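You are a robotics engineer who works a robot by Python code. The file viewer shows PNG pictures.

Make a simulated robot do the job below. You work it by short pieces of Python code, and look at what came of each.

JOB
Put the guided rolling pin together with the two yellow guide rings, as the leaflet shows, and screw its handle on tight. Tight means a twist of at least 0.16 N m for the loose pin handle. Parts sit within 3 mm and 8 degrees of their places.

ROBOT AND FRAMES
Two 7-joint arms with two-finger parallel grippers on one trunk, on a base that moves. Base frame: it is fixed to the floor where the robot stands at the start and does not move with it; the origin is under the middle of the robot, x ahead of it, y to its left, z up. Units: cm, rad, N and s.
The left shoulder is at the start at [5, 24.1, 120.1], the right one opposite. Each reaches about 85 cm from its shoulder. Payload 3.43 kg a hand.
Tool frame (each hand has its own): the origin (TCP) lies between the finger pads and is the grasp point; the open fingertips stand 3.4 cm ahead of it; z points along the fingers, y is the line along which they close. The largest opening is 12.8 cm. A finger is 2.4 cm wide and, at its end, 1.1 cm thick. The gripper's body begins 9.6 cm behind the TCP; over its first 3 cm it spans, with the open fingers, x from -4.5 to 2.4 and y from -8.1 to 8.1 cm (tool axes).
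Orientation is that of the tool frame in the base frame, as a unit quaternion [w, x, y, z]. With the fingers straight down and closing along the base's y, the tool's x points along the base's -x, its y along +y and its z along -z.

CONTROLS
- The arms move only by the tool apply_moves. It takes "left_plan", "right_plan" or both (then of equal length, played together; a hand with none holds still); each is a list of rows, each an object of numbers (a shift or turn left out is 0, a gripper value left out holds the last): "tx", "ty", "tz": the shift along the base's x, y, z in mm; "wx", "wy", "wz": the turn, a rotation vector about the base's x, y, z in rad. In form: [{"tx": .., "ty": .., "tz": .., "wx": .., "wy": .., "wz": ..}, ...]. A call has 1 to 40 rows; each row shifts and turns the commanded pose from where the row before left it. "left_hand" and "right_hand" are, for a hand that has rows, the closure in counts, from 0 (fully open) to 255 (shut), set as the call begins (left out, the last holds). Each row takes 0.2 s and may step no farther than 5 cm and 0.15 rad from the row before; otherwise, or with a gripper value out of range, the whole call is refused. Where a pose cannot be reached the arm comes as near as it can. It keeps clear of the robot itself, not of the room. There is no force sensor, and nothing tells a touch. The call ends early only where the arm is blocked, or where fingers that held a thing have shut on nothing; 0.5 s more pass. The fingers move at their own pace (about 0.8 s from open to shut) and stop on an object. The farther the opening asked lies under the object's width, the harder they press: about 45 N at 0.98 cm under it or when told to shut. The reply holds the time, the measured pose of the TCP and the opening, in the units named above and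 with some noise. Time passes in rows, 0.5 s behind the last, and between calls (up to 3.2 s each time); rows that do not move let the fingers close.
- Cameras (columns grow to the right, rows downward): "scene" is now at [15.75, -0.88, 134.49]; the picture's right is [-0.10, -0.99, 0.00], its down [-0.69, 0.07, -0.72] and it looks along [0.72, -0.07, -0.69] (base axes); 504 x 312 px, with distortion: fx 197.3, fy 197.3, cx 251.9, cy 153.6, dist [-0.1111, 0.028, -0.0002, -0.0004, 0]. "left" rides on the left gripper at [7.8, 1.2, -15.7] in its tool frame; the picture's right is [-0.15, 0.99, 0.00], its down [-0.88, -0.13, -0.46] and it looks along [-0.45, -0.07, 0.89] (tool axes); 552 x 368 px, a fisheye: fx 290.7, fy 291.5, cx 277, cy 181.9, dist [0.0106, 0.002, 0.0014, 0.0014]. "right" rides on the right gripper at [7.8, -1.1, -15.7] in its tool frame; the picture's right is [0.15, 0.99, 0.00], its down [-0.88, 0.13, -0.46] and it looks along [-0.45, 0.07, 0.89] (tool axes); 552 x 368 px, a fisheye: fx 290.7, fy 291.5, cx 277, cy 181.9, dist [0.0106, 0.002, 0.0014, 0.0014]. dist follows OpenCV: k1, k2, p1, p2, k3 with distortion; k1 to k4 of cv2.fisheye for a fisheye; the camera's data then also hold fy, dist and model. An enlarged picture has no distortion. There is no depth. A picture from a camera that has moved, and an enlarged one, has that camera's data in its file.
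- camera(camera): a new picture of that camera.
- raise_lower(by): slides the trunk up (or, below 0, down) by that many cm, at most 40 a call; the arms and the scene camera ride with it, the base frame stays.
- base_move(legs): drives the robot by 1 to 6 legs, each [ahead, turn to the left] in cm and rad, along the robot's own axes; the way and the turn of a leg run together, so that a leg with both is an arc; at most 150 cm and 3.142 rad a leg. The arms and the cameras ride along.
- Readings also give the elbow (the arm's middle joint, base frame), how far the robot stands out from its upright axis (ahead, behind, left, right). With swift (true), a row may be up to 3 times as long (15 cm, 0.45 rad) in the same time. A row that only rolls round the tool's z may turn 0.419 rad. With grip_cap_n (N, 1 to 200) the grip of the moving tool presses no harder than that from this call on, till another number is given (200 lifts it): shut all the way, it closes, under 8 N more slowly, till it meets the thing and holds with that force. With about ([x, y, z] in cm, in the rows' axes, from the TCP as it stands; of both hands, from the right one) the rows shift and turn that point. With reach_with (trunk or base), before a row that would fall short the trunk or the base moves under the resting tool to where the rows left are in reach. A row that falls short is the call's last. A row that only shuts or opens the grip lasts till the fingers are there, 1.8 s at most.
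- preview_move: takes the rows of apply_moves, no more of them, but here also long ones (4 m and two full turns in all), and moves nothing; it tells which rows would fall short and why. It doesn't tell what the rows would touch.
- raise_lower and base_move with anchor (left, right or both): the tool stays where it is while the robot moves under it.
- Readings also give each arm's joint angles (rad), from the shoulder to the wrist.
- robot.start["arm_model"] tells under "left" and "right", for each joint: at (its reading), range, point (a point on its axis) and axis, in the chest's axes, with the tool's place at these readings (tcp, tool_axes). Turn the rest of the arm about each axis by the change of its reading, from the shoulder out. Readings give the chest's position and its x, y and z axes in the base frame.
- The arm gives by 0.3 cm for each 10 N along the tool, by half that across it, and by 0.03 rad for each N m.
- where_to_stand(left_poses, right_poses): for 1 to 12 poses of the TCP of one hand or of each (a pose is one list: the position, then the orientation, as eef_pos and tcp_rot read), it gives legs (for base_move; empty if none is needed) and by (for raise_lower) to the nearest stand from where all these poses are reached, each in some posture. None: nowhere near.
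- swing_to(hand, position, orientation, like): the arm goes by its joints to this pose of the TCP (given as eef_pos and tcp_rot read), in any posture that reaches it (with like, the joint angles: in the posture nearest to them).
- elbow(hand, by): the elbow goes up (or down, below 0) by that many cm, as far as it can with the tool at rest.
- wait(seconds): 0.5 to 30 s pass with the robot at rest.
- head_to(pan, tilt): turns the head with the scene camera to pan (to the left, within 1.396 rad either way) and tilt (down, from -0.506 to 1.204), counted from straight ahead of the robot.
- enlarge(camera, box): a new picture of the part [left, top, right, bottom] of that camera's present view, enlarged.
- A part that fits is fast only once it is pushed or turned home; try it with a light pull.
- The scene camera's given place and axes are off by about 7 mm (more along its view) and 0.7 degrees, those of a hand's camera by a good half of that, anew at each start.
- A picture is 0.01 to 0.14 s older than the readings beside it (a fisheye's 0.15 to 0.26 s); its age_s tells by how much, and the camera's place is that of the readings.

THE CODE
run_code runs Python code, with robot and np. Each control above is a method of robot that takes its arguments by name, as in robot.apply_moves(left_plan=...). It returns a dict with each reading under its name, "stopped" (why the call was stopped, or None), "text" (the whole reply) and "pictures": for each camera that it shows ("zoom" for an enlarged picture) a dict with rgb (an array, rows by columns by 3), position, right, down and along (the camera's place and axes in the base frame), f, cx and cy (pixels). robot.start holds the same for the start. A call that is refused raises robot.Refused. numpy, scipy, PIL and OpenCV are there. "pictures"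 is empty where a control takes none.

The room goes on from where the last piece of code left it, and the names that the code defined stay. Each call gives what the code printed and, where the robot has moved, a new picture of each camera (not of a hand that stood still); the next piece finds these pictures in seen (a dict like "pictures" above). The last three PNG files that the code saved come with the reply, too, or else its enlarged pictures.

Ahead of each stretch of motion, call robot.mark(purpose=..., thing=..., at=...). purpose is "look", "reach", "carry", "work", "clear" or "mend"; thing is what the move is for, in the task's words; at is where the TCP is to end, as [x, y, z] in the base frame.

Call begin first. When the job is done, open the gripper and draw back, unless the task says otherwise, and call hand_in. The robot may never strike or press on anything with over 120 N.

Request:
begin()

```text
The code runs in /workdir/runs/start0.
time_s: 0.0
left_eef_pos: [48.44, 17.44, 111.65]
left_tcp_rot: [0.0, 0.0, 1.0, 0.0]
left_grip_width: 12.8
left_joint angles: [1.843, 0.607, -1.48, 1.543, -1.349, 1.819, -2.168]
left_elbow: [30.87, 40.24, 127.4]
right_eef_pos: [33.79, -15.7, 118.97]
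right_tcp_rot: [-0.001, 0.001, 1.0, 0.001]
right_grip_width: 12.8
right_joint angles: [2.087, 0.717, -1.396, 1.951, 2.149, -1.874, 1.361]
right_elbow: [26.18, -42.76, 132.34]
trunk travel left (down, up): [-37.3, 2.8]
robot x, y, heading: [0.13, -0.06, 0.0]
stands out: [53.2, 28.0, 46.7, 49.3]
chest position: [0.03, -0.14, 120.08]
chest axes: [[1.0, 0.0, 0.0], [0.0, 1.0, 0.0], [0.0, 0.0, 1.0]]
head pan, tilt: [-0.099, 0.766]
at 0 s; pictures: scene, right, left
```

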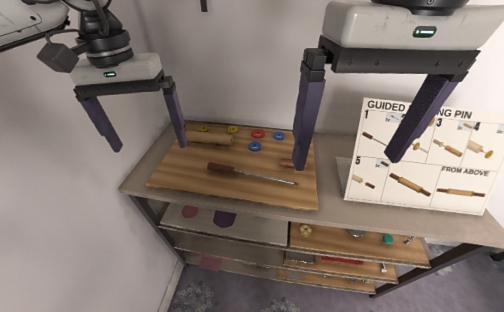

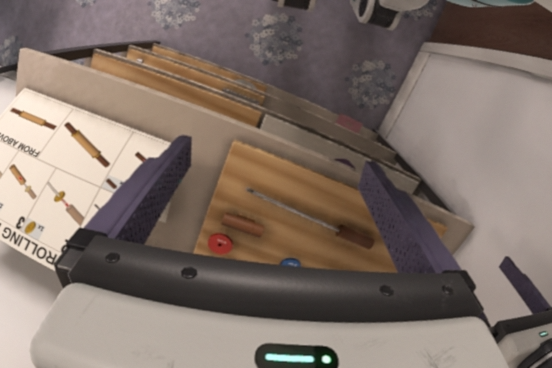

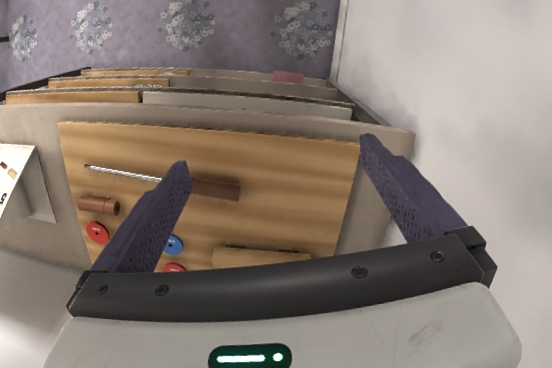

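```python
from PIL import Image
import json
print(robot.start.keys())
print({k:v for k,v in robot.start.items() if k not in('pictures','text')})
for c,p in robot.start['pictures'].items():
    print(c,{k:v for k,v in p.items() if k!='rgb'})
r=robot.enlarge(camera='scene',box=[335,90,504,220])
print(r['text']); p=r['pictures']['zoom']; print(p['rgb'].shape,{k:v for k,v in p.items() if k!='rgb'})
r=robot.enlarge(camera='scene',box=[140,105,330,220])
```

```text
dict_keys(['stopped', 'text', 'time_s', 'left_eef_pos', 'left_tcp_rot', 'left_grip_width', 'left_joint angles', 'left_elbow', 'right_eef_pos', 'right_tcp_rot', 'right_grip_width', 'right_joint angles', 'right_elbow', 'trunk travel left (down, up)', 'robot x, y, heading', 'stands out', 'chest position', 'chest axes', 'head pan, tilt', 'pictures', 'arm_model'])
{'stopped': None, 'time_s': 0.0, 'left_eef_pos': [48.44, 17.44, 111.65], 'left_tcp_rot': [0.0, 0.0, 1.0, 0.0], 'left_grip_width': 12.8, 'left_joint angles': [1.843, 0.607, -1.48, 1.543, -1.349, 1.819, -2.168], 'left_elbow': [30.87, 40.24, 127.4], 'right_eef_pos': [33.79, -15.7, 118.97], 'right_tcp_rot': [-0.001, 0.001, 1.0, 0.001], 'right_grip_width': 12.8, 'right_joint angles': [2.087, 0.717, -1.396, 1.951, 2.149, -1.874, 1.361], 'right_elbow': [26.18, -42.76, 132.34], 'trunk travel left (down, up)': [-37.3, 2.8], 'robot x, y, heading': [0.13, -0.06, 0.0], 'stands out': [53.2, 28.0, 46.7, 49.3], 'chest position': [0.03, -0.14, 120.08], 'chest axes': [[1.0, 0.0, 0.0], [0.0, 1.0, 0.0], [0.0, 0.0, 1.0]], 'head pan, tilt': [-0.099, 0.766], 'arm_model': {'left': {'at': [1.8422, 0.60807, -1.47986, 1.54305, -1.34862, 1.81898, -2.16787], 'range': [[-1.15192, 2.96706], [-0.40143, 2.56563], [-2.56563, 2.56563], [0.03491, 2.51327], [-2.86234, 2.86234], [-2.00713, 2.00713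], [-3.00197, 3.00197]], 'point': [[5.0, 17.67, 0.0], [5.0, 24.11, 0.0], [12.35, 29.43, 2.05], [30.56, 40.19, 7.3], [37.35, 33.68, 10.09], [48.47, 17.34, 15.11], [48.47, 17.33, 9.61]], 'axis': [[0.0, -1.0, 0.0], [-0.2681, 0.0, 0.9634], [-0.7907, -0.5712, -0.2201], [0.317, -0.0745, -0.9455], [-0.5454, 0.8013, -0.246], [0.8267, 0.5626, -0.0002], [-0.0001, 0.0005, 1.0]], 'slides': [False, False, False, False, False, False, False], 'tcp': [48.48, 17.33, -8.49], 'tool_axes': [[-1.0, -0.0006, -0.0001], [-0.0006, 1.0, -0.0005], [0.0001, -0.0005, -1.0]]}, 'right': {'at': [2.08776, 0.71785, -1.39591, 1.95075, 2.1478, -1.87396, 1.36101], 'range': [[-1.15192, 2.96706], [-0.40143, 2.56563], [-2.56563, 2.56563], [0.03491, 2.51327], [-2.86234, 2.86234], [-2.00713, 2.00713], [-3.00197, 3.00197]], 'point': [[5.0, -17.68, 0.0], [5.0, -24.12, 0.0], [11.09, -30.23, 3.46], [26.25, -43.02, 12.48], [29.74, -34.74, 16.4], [33.83, -15.71, 22.52], [33.83, -15.71, 17.02]], 'axis': [[0.0, -1.0, 0.0], [0.4943, 0.0, -0.8693], [0.6547, -0.6578, 0.3723], [-0.5862, -0.131, 0.7995], [0.2003, 0.9328, 0.2997], [0.9777, -0.21, 0.0001], [0.0004, 0.0012, -1.0]], 'slides': [False, False, False, False, False, False, False], 'tcp': [33.84, -15.68, -1.08], 'tool_axes': [[-1.0, 0.0017, -0.0003], [0.0017, 1.0, 0.0012], [0.0004, 0.0012, -1.0]]}}}
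scene {'position': array([ 15.75,  -0.88, 134.49]), 'right': array([-0.0996, -0.995 ,  0.    ]), 'down': array([-0.6905,  0.0691, -0.7201]), 'along': array([ 0.7165, -0.0717, -0.6939]), 'f': 197.3, 'cx': 251.9, 'cy': 153.6, 'fy': 197.3, 'dist': array([-0.1111,  0.028 , -0.0002, -0.0004,  0.    ]), 'model': 'radial', 'age_s': 0.02}
right {'position': array([ 26.03, -16.87, 134.77]), 'right': array([-1.436e-01,  9.897e-01,  8.000e-04]), 'down': array([0.881 , 0.1275, 0.4557]), 'along': array([ 0.4508,  0.0661, -0.8902]), 'f': 290.7, 'cx': 277.0, 'cy': 181.9, 'fy': 291.5, 'dist': array([0.0106, 0.002 , 0.0014, 0.0014]), 'model': 'fisheye', 'age_s': 0.227}
left {'position': array([ 40.84,  18.49, 127.4 ]), 'right': array([ 0.1466,  0.9892, -0.0016]), 'down': array([ 0.8809, -0.1298,  0.4552]), 'along': array([ 0.4501, -0.0683, -0.8904]), 'f': 290.7, 'cx': 277.0, 'cy': 181.9, 'fy': 291.5, 'dist': array([0.0106, 0.002 , 0.0014, 0.0014]), 'model': 'fisheye', 'age_s': 0.234}
2.14 times; it has an f, cx and cy of its own
(313, 504, 3) {'position': array([ 15.75,  -0.88, 134.49]), 'right': array([-0.0996, -0.995 ,  0.    ]), 'down': array([-0.6905,  0.0691, -0.7201]), 'along': array([ 0.7165, -0.0717, -0.6939]), 'f': 422.3, 'cx': -117.0, 'cy': 152.5, 'age_s': 0.02}
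at 0 s; pictures: 002_zoom.png, 003_zoom.png
```

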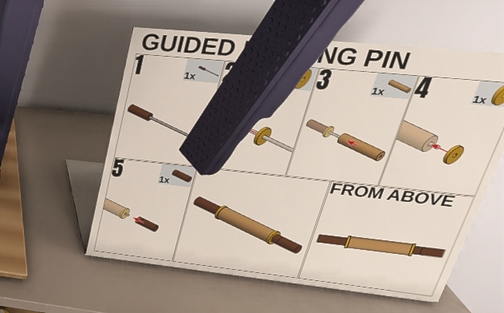

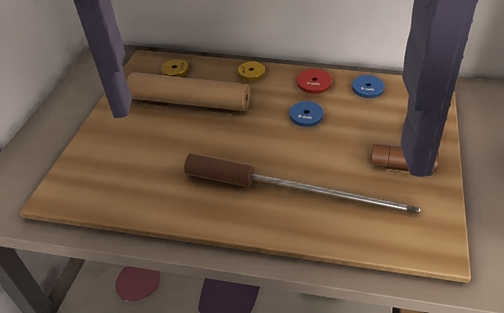

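```python
import cv2
def zoom(cam,box,name=None,scale=2):
    r=robot.enlarge(camera=cam,box=box); p=r['pictures']['zoom']
    if name:
        Image.fromarray(p['rgb']).resize((p['rgb'].shape[1]*scale,p['rgb'].shape[0]*scale),Image.LANCZOS).save(name)
    return p
a=zoom('scene',[350,100,434,160],'a.png')
b=zoom('scene',[420,110,504,170],'b.png')
c=zoom('scene',[340,150,440,210],'c.png')
```

```text
at 0 s; pictures: a.png, b.png, c.png
```

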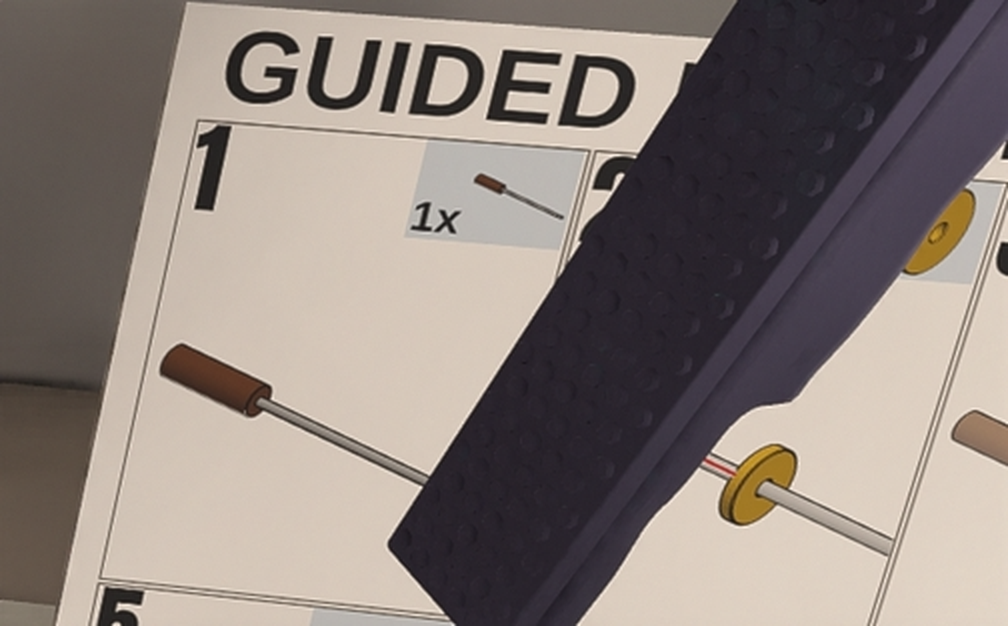

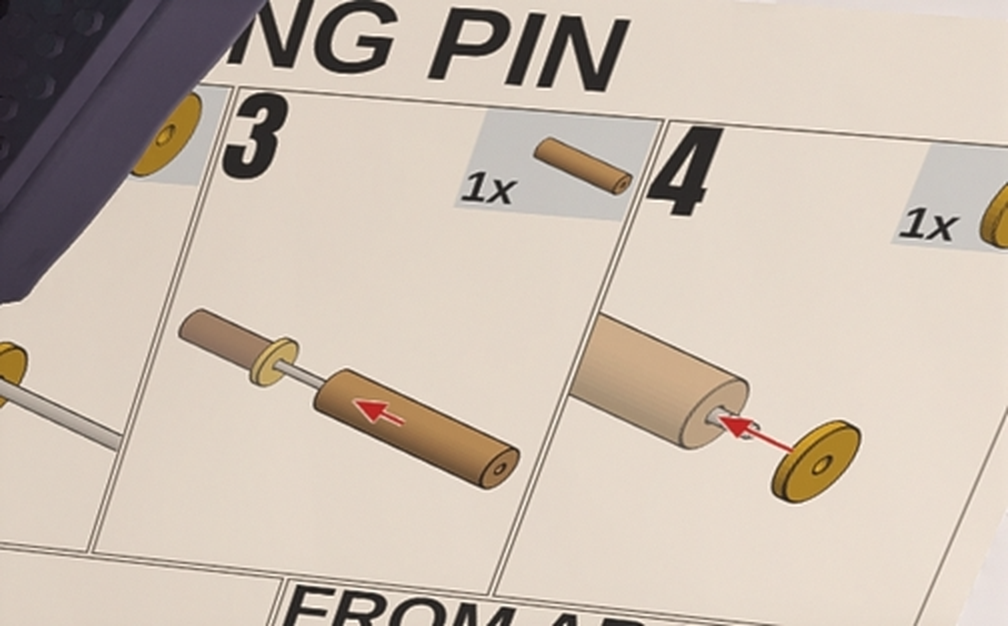

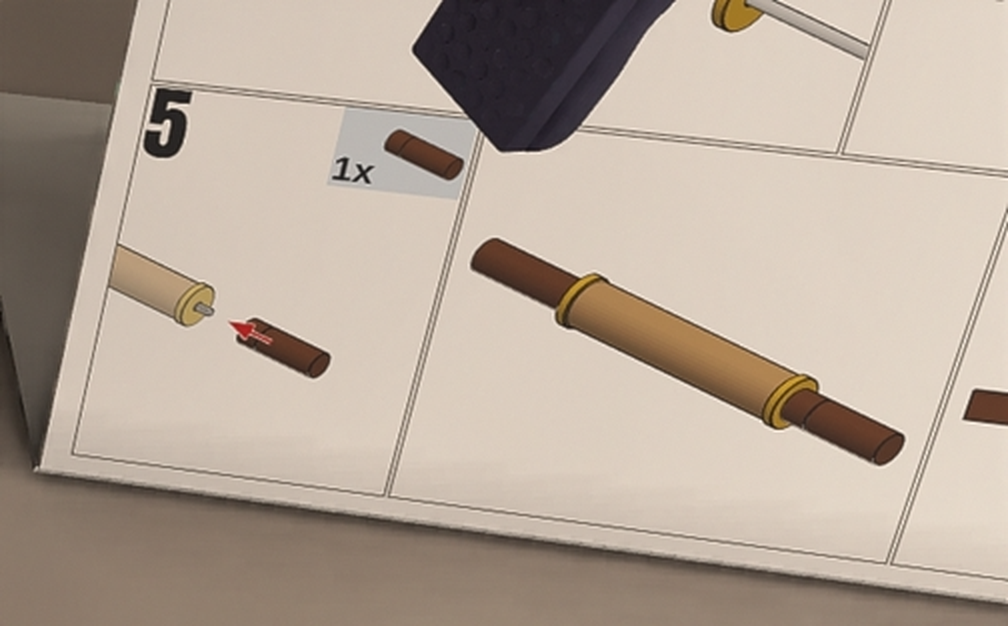

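```python
z1=zoom('scene',[180,115,260,165],'a.png')
z2=zoom('scene',[235,115,315,175],'b.png')
z3=zoom('scene',[200,145,310,200],'c.png')
```

```text
at 0 s; pictures: a.png, b.png, c.png
```

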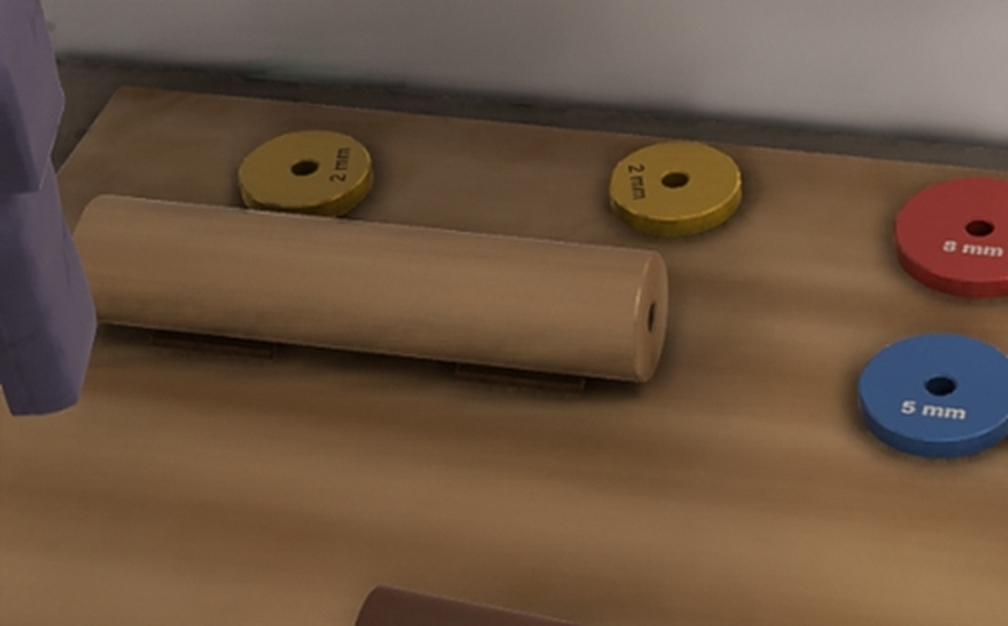

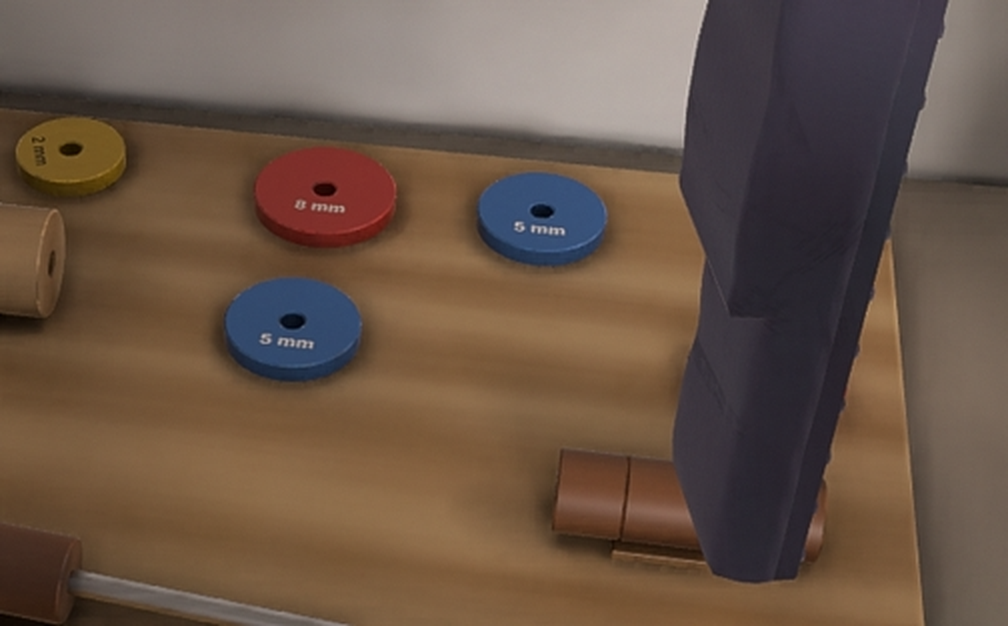

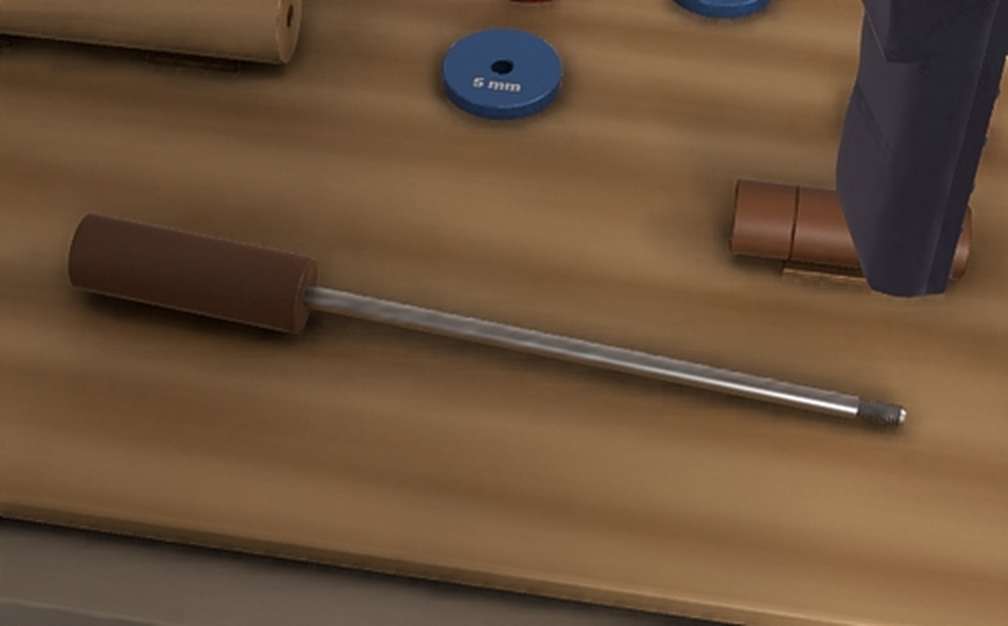

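```python
l1=zoom('left',[50,120,260,260],'a.png')
r1=zoom('right',[190,150,390,283],'b.png')
l2=zoom('left',[160,110,400,270],'c.png')
for p in (l1,r1,l2): print(p['rgb'].shape,{k:v for k,v in p.items() if k!='rgb'})
```

```text
(552, 552, 3) {'position': array([ 40.84,  18.49, 127.4 ]), 'right': array([ 0.1466,  0.9892, -0.0016]), 'down': array([ 0.8809, -0.1298,  0.4552]), 'along': array([ 0.4501, -0.0683, -0.8904]), 'f': 579.8, 'cx': 585.7, 'cy': 254.1, 'age_s': 0.234}
(552, 552, 3) {'position': array([ 26.03, -16.87, 134.77]), 'right': array([-1.436e-01,  9.897e-01,  8.000e-04]), 'down': array([0.881 , 0.1275, 0.4557]), 'along': array([ 0.4508,  0.0661, -0.8902]), 'f': 738.1, 'cx': 236.9, 'cy': 178.0, 'age_s': 0.227}
(552, 552, 3) {'position': array([ 40.84,  18.49, 127.4 ]), 'right': array([ 0.1466,  0.9892, -0.0016]), 'down': array([ 0.8809, -0.1298,  0.4552]), 'along': array([ 0.4501, -0.0683, -0.8904]), 'f': 611.3, 'cx': 268.0, 'cy': 256.2, 'age_s': 0.234}
at 0 s; pictures: a.png, b.png, c.png
```

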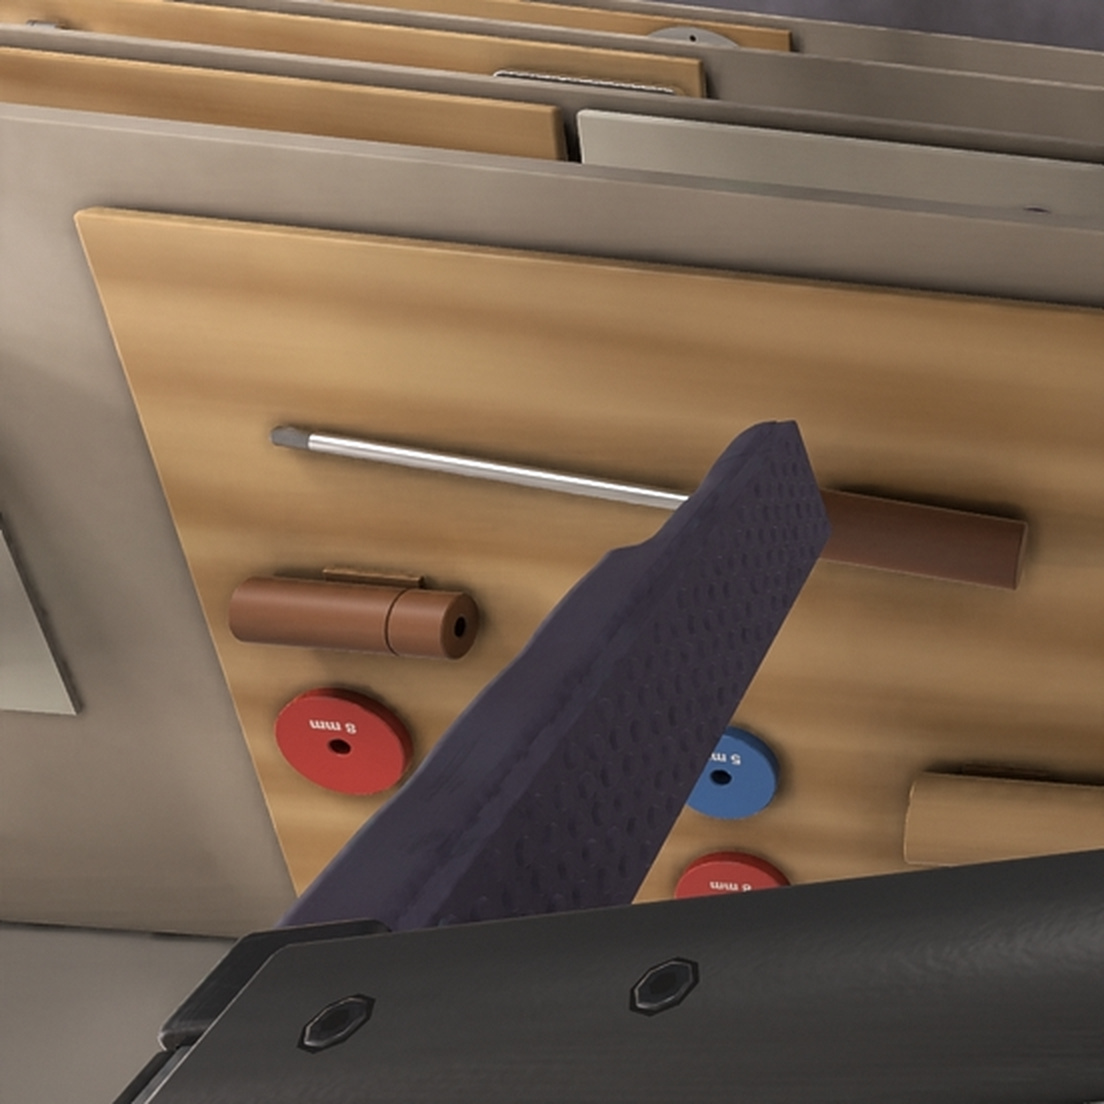

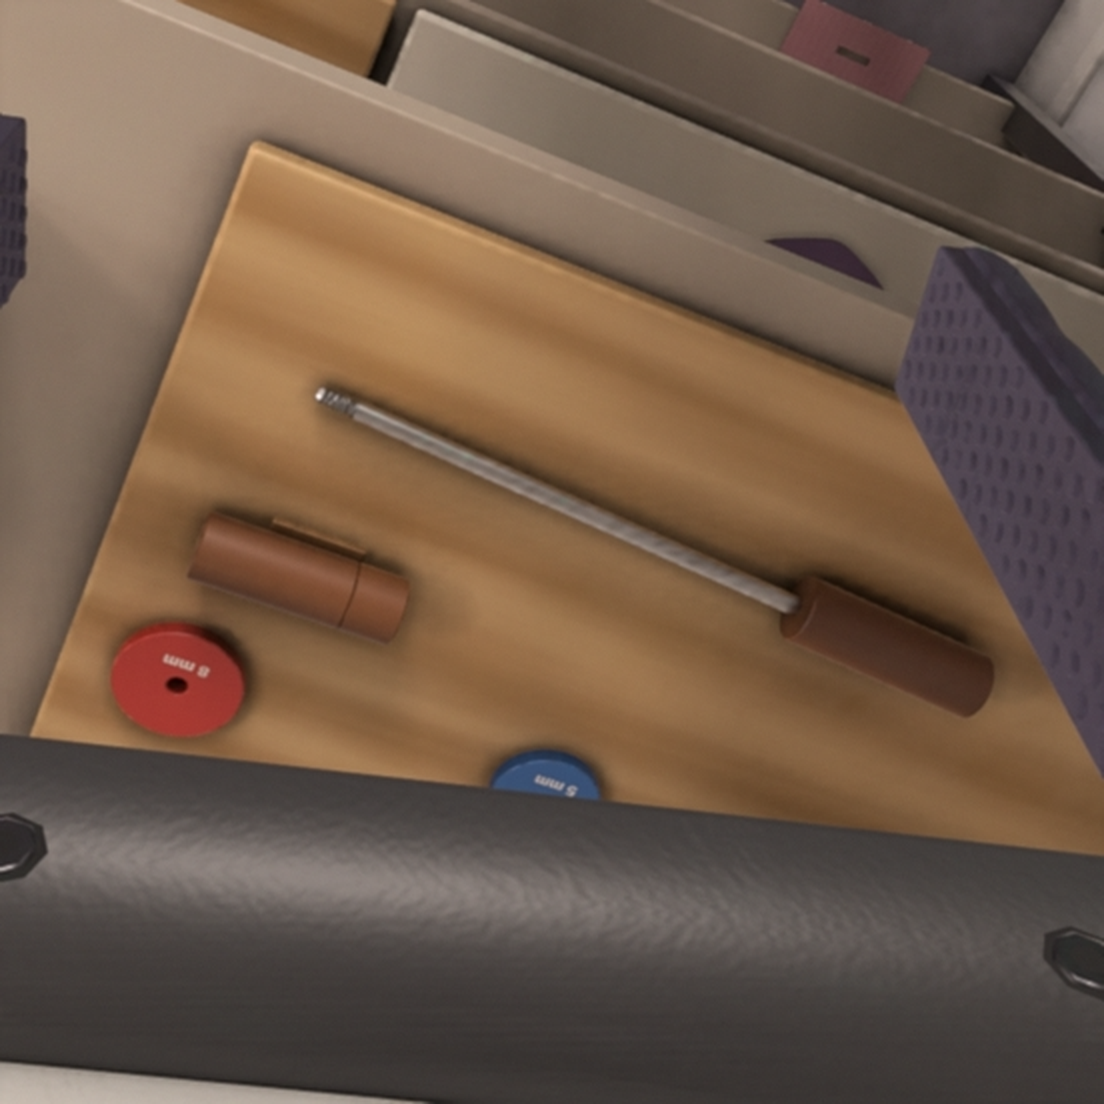

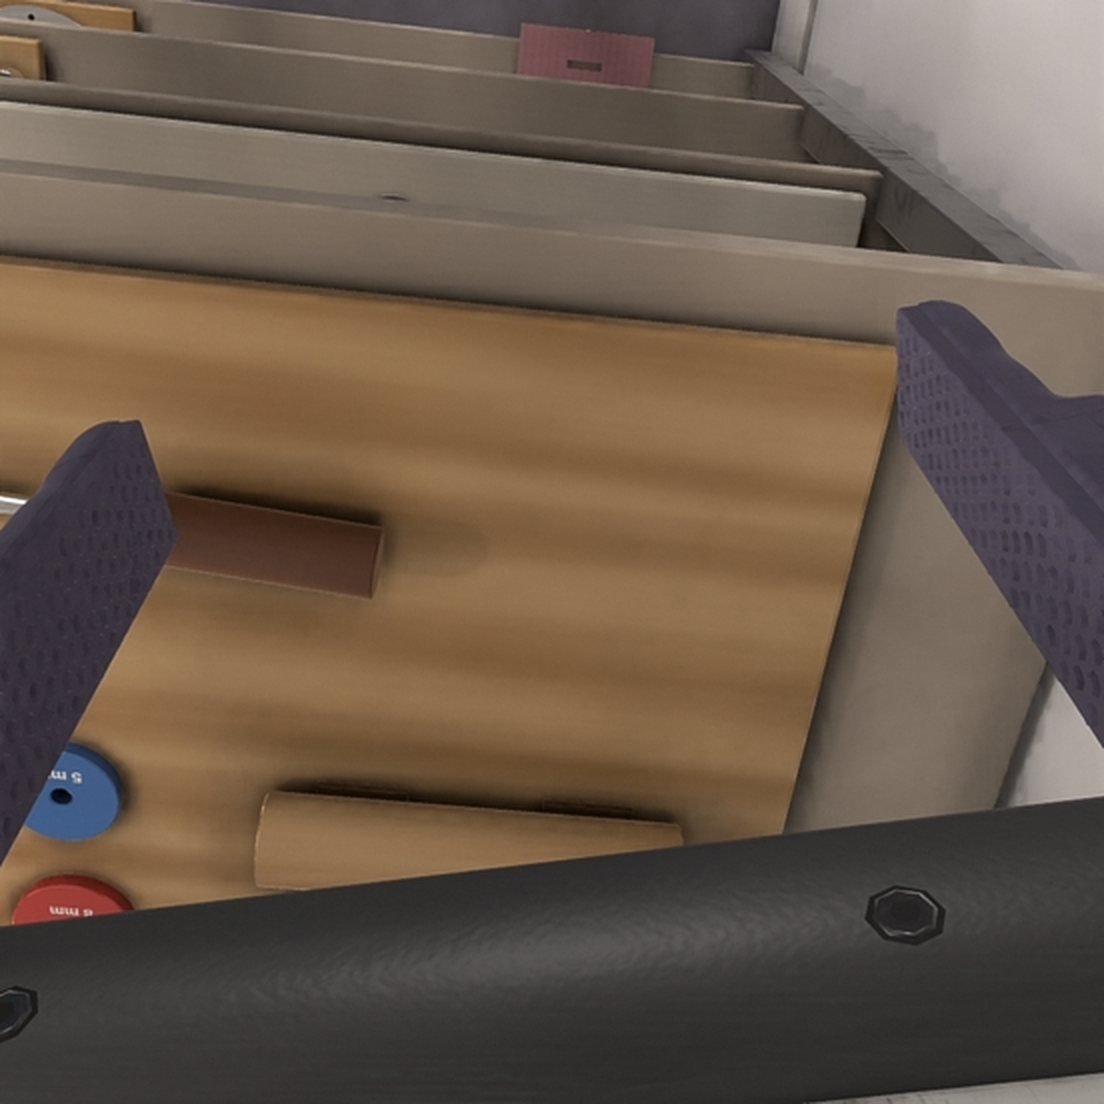

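```python
np.set_printoptions(precision=2,suppress=True)
def ray(p,u,v,s=2):
    u=(u+0.5)/s-0.5; v=(v+0.5)/s-0.5
    if 'dist' in p and p.get('model') is not None:
        K=np.array([[p['f'],0,p['cx']],[0,p['fy'],p['cy']],[0,0,1]])
        pt=np.array([[[u,v]]],float)
        if p['model']=='fisheye': x,y=cv2.fisheye.undistortPoints(pt,K,np.array(p['dist'],float))[0,0]
        else: x,y=cv2.undistortPoints(pt,K,np.array(p['dist'],float))[0,0]
    else:
        x=(u-p['cx'])/p['f']; y=(v-p['cy'])/p['f']
    d=p['along']+x*p['right']+y*p['down']
    return np.array(p['position'],float),d/np.linalg.norm(d)
def tri(*rays):
    A=np.zeros((3,3));b=np.zeros(3)
    for o,d in rays:
        M=np.eye(3)-np.outer(d,d);A+=M;b+=M@o
    X=np.linalg.solve(A,b)
    return X,np.array([np.linalg.norm(np.cross(X-o,d)) for o,d in rays])
def onz(r,z):
    o,d=r; return o+d*(z-o[2])/d[2]
def proj(p,X,s=2):
    q=np.array(X,float)-p['position']; x=q@p['right']/(q@p['along']); y=q@p['down']/(q@p['along'])
    if 'dist' in p and p.get('model') is not None:
        if p['model']=='fisheye':
            rr=np.hypot(x,y); th=np.arctan(rr); k=p['dist']; td=th*(1+k[0]*th**2+k[1]*th**4+k[2]*th**6+k[3]*th**8); x*=td/rr;y*=td/rr
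        else:
            k=p['dist'];r2=x*x+y*y;f=1+k[0]*r2+k[1]*r2*r2;x*=f;y*=f
        return (np.array([p['cx']+p['f']*x,p['cy']+p['fy']*y])+0.5)*s-0.5
    return (np.array([p['cx']+p['f']*x,p['cy']+p['f']*y])+0.5)*s-0.5
z0=zoom('scene',[140,105,330,220],'a.png',scale=3)
print('tip',tri(ray(z3,906,415),ray(l1,272,435),ray(r1,317,395)))
print('tip lr',tri(ray(l1,272,435),ray(r1,317,395)))
print('thread start',tri(ray(z3,858,407),ray(l1,309,441),ray(r1,356,411)))
print('red',tri(ray(l1,339,746),ray(r1,176,685)))
print('blue',tri(ray(l1,720,777),ray(z3,502,66)))
print('corner',tri(ray(l1,76,213),ray(r1,253,146),ray(z0,470,277,1)))
print('axle root',tri(ray(r1,797,604),ray(z3,308,296)))
```

```text
tip (array([ 53.27, -19.42,  84.77]), array([1.15, 0.63, 0.73]))
tip lr (array([ 53.42, -18.91,  85.83]), array([0.12, 0.12]))
thread start (array([ 53.63, -17.83,  85.01]), array([1.15, 0.67, 0.7 ]))
red (array([ 68.1 , -23.44,  85.85]), array([0.12, 0.12]))
blue (array([73.54, -8.04, 83.56]), array([0.59, 0.59]))
corner (array([ 43.99, -22.7 ,  84.08]), array([0.73, 0.66, 1.09]))
axle root (array([59.74,  1.19, 85.35]), array([0.66, 0.66]))
at 0 s; pictures: a.png
```

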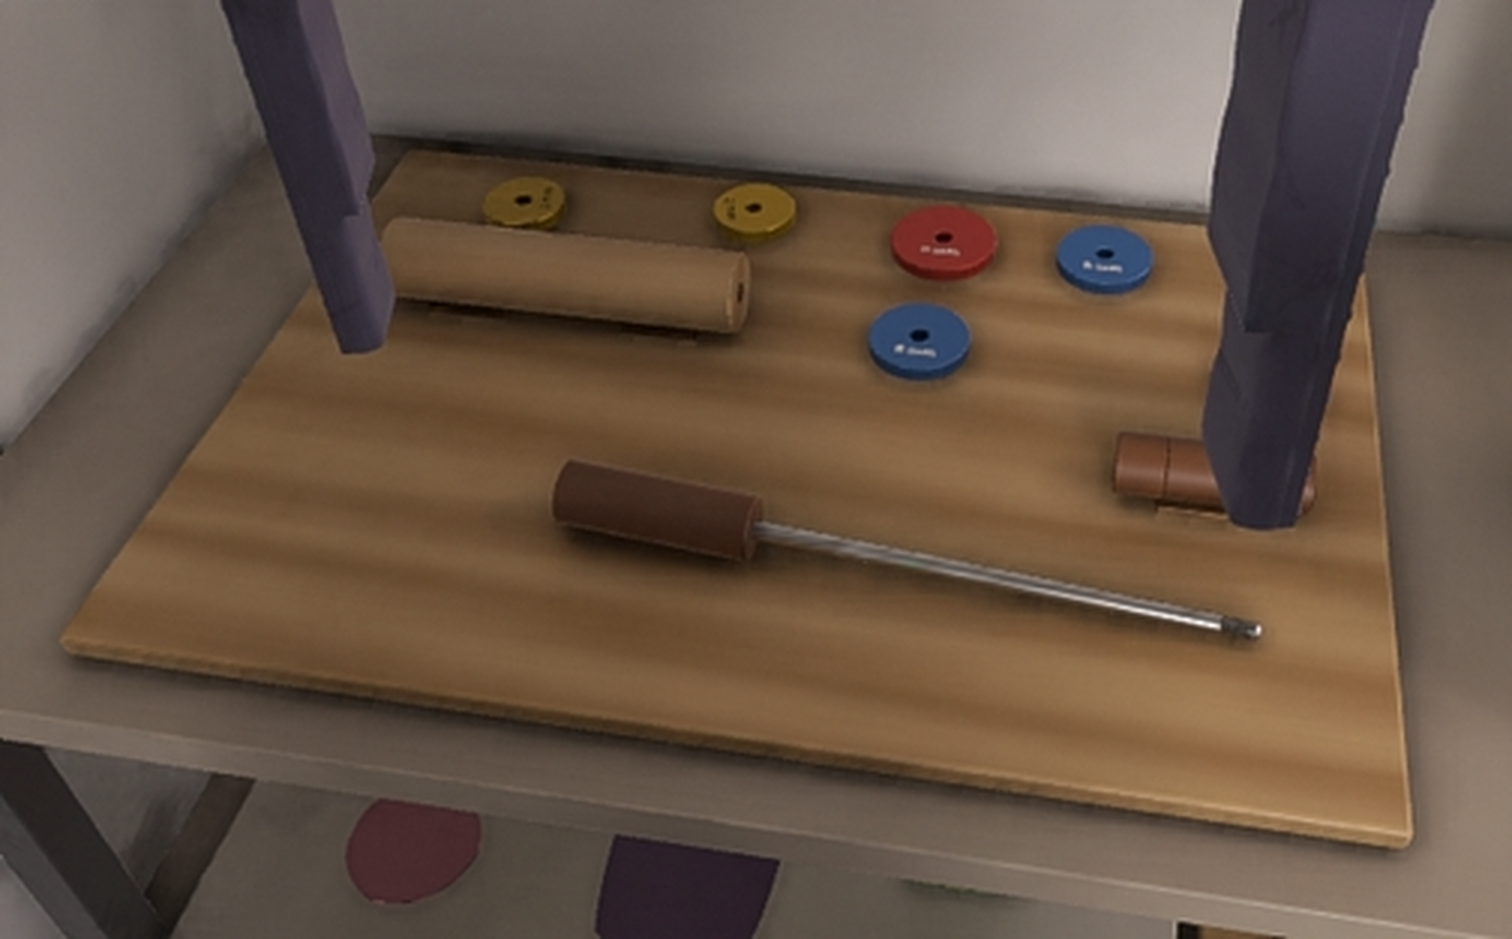

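```python
Z=84
for n,(u,v,h) in dict(FL=(62,638,0),FR=(1410,833,0),BL=(410,150,0),BR=(1360,235,0),y1=(523,200,1),y2=(753,207,1),red=(943,237,1),blue=(1104,254,1),blue2=(919,335,1),barR=(741,292,2.3),barL=(385,258,2.3),hL=(560,492,1.6),hR=(755,528,1.6),tip=(1261,630,.5),loose=(1115,465,1.6),wall1=(375,135,-1),wall2=(1500,240,-1),lw1=(5,450,-1),lw2=(265,150,-1)).items():
    print(n,onz(ray(z0,u,v,3),Z+h))
sl=zoom('scene',[60,60,200,170],'a.png')
sr=zoom('scene',[280,40,470,180],'b.png')
Image.fromarray(robot.start['pictures']['scene']['rgb']).resize((1512,936),Image.LANCZOS).save('c.png')
```

```text
FL [57.02 29.74 84.  ]
FR [ 42.78 -22.71  84.  ]
BL [91.3  20.04 84.  ]
BR [ 78.   -32.36  84.  ]
y1 [84.35 12.84 85.  ]
y2 [82.46  0.34 85.  ]
red [78.81 -9.63 85.  ]
blue [ 76.53 -17.86  85.  ]
blue2 [71.14 -7.5  85.  ]
barR [73.76  1.12 86.3 ]
barL [78.26 19.09 86.3 ]
hL [61.73  9.39 85.6 ]
hR [58.79  0.95 85.6 ]
tip [ 52.12 -19.57  84.5 ]
loose [ 60.91 -15.16  85.6 ]
wall1 [94.6  22.75 83.  ]
wall2 [ 78.03 -40.53  83.  ]
lw1 [69.53 36.32 83.  ]
lw2 [93.65 29.01 83.  ]
at 0 s; pictures: a.png, b.png, c.png
```

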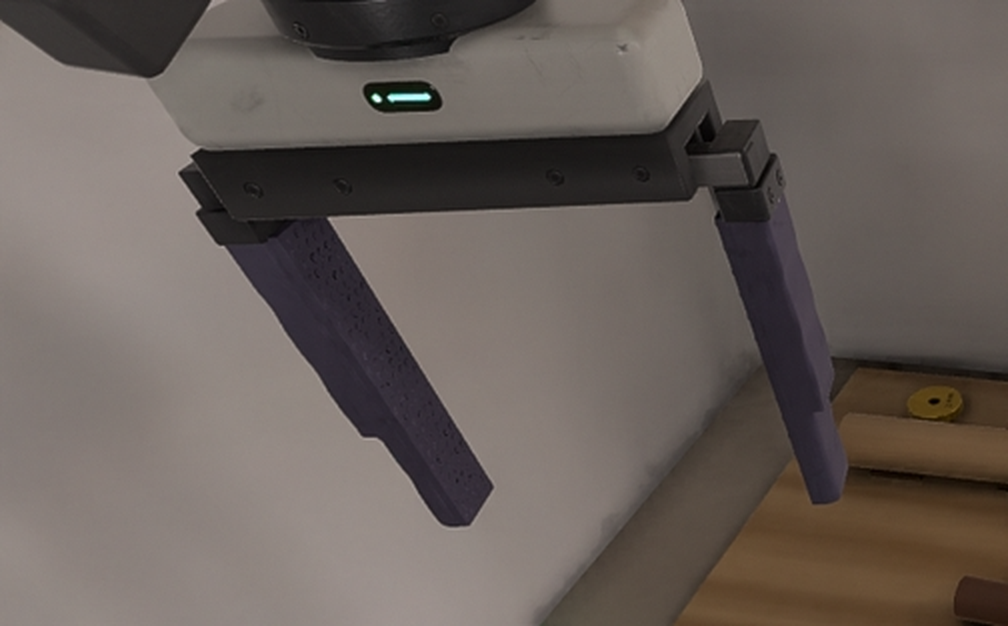

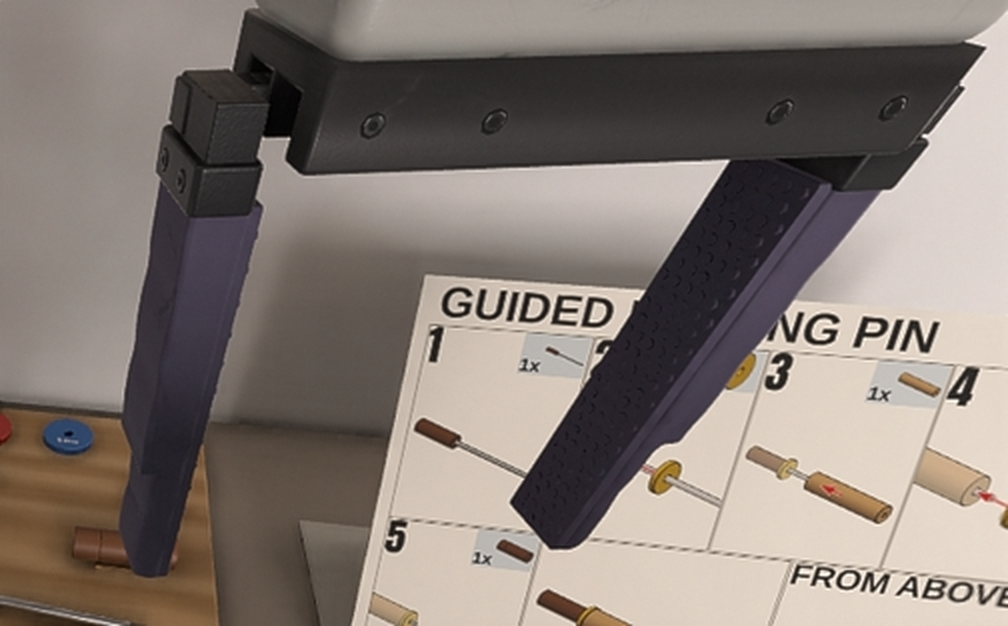

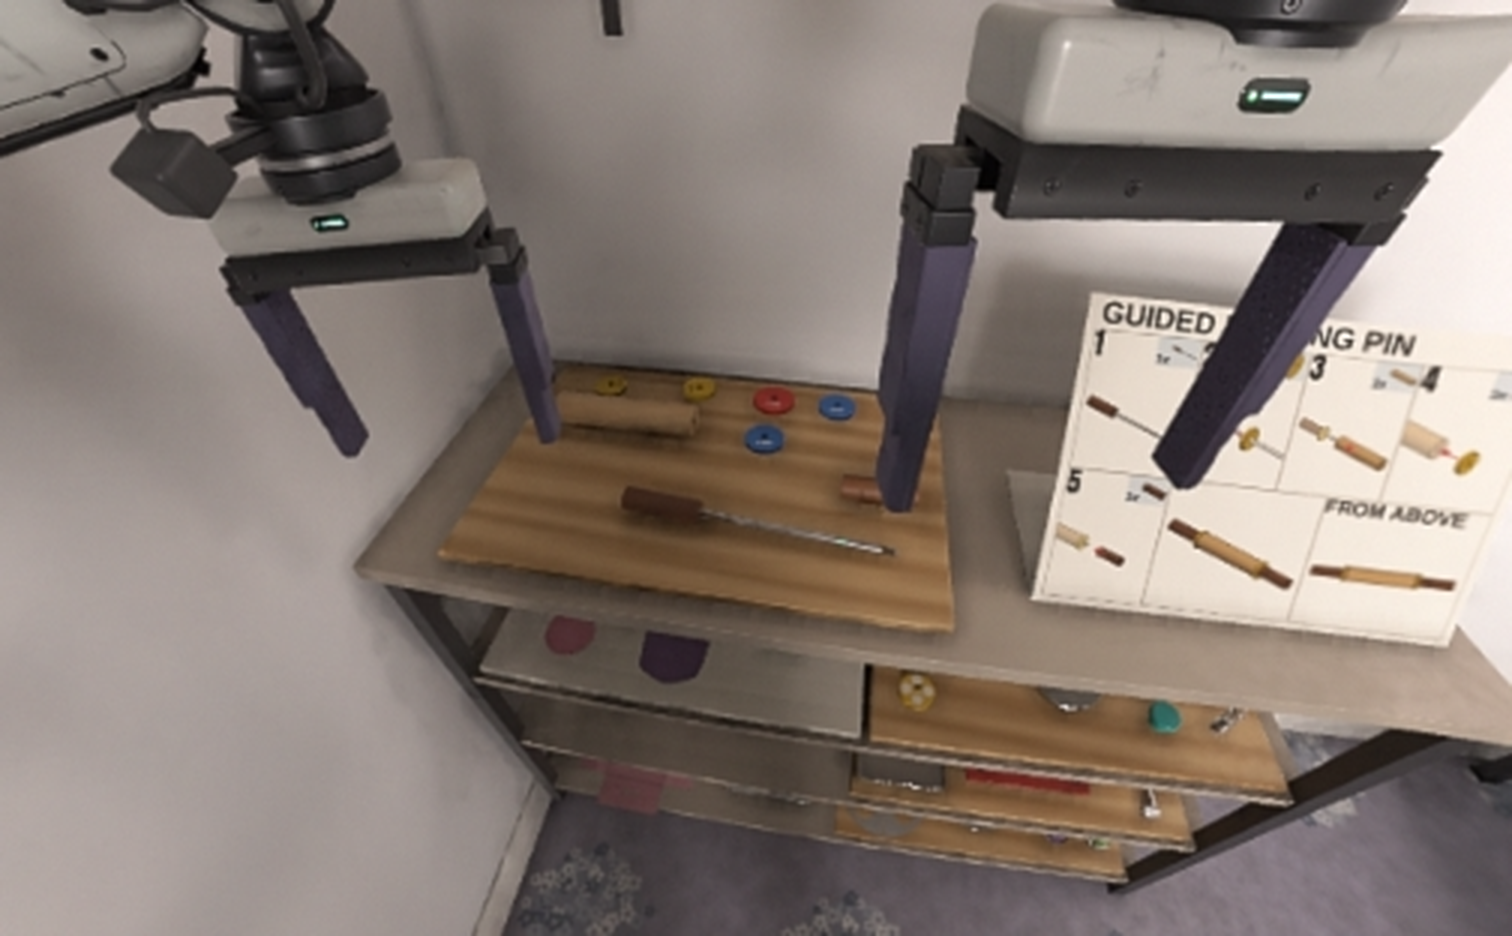

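```python
for i in range(3):
    r=robot.camera(camera='left'); print(r['text']); print({k:v for k,v in r.items() if k not in('pictures','text')}); print(r['pictures']['left']['position'],r['pictures']['left']['along'].tolist())
w1=zoom('scene',[110,200,270,312],'a.png')
w2=zoom('left',[280,0,440,160],'b.png')
w3=zoom('right',[340,20,552,232],'c.png')
```

```text
taken
{'stopped': None, 'taken': ''}
[ 40.84  18.49 127.4 ] [0.4501, -0.0683, -0.8904]
taken
{'stopped': None, 'taken': ''}
[ 40.84  18.49 127.4 ] [0.4501, -0.0683, -0.8904]
taken
{'stopped': None, 'taken': ''}
[ 40.84  18.49 127.4 ] [0.4501, -0.0683, -0.8904]
at 0 s; pictures: a.png, b.png, c.png
```

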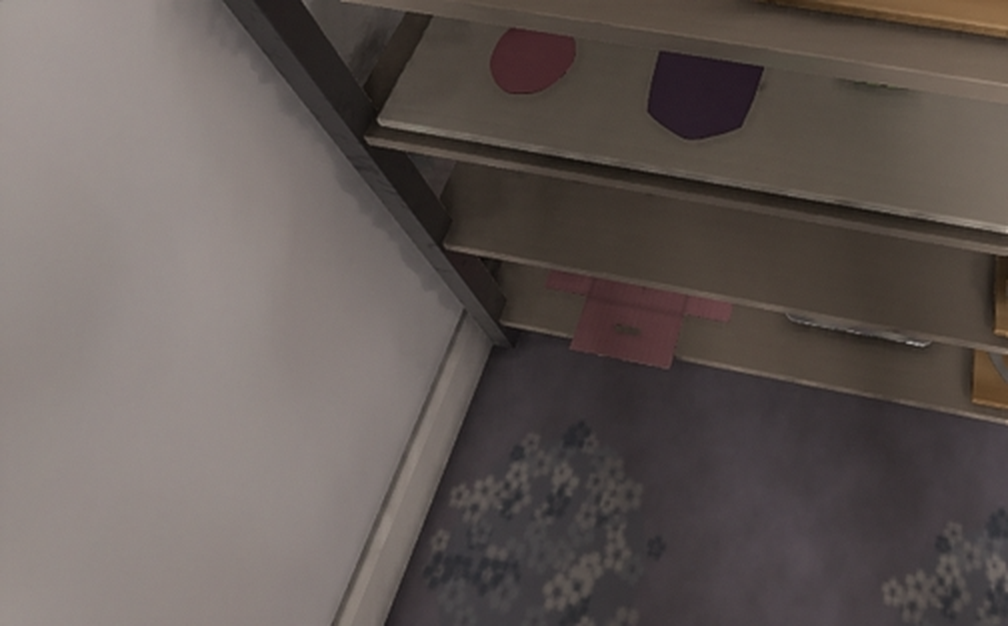

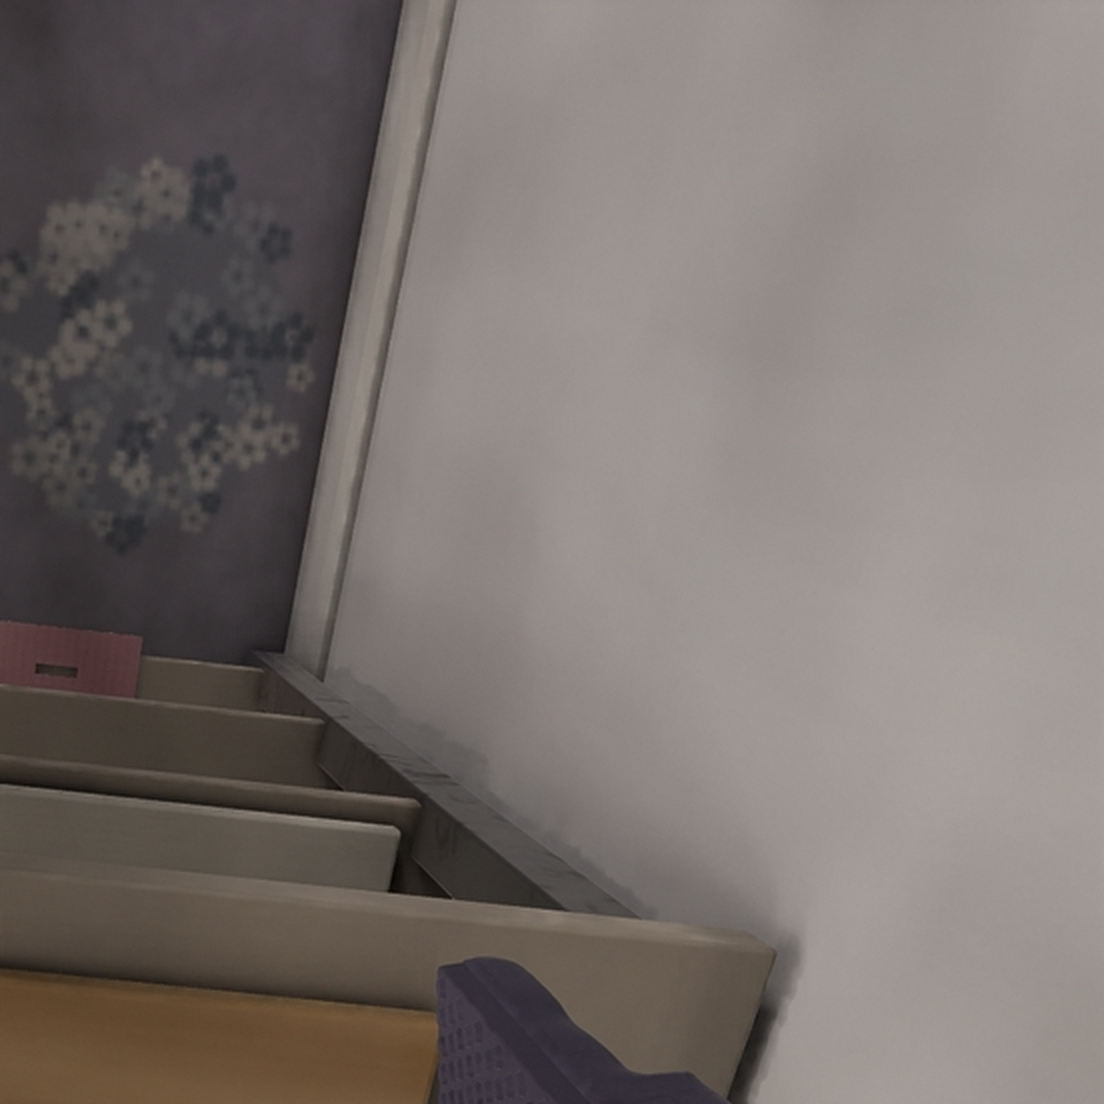

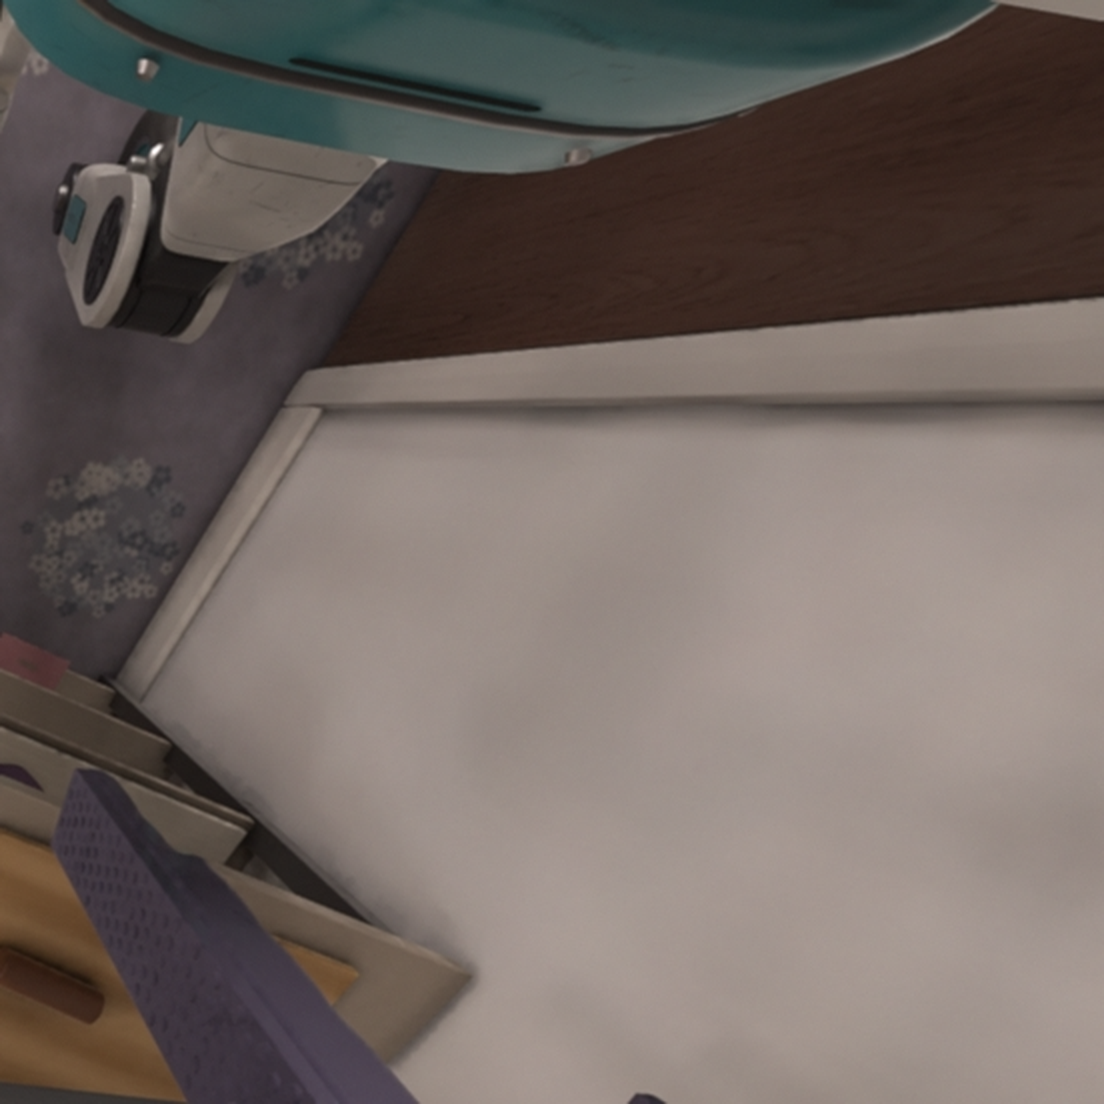

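```python
nrm=np.array([0.262,0.965,0]); fw=np.array([0.965,-0.262,0])
for p,pts in ((w1,[(492,348),(388,620)]),(w2,[(286,648),(401,3)]),(w3,[(116,676),(282,406),(437,172),(88,322),(185,340)])):
    for u,v in pts:
        X=onz(ray(p,u,v),0); print(X,X@nrm,X@fw)
gl=zoom('left',[80,110,460,330],'a.png',scale=3)
gr=zoom('right',[90,110,470,330],'b.png',scale=3)
print(gl['rgb'].shape)
```

```text
[55.93 38.67  0.  ] 51.96942523148918 43.83833151528649
[30.92 45.53  0.  ] 52.03174065595259 17.906724169725432
[57.96 39.09  0.  ] 52.91030380849419 45.686792644329564
[17.94 49.25  0.  ] 52.22809672983253 4.404956574964815
[57.92 38.97  0.  ] 52.78213166618972 45.67763109222122
[14.69 50.71  0.  ] 52.78062292710115 0.8869473768738627
[-14.51  60.04   0.  ] 54.13897380021922 -29.730377069826933
[ 8.57 19.05  0.  ] 20.62677925435374 3.275916032040289
[ 8.69 33.51  0.  ] 34.612982029148654 -0.3937865434635687
(552, 552, 3)
at 0 s; pictures: a.png, b.png
```

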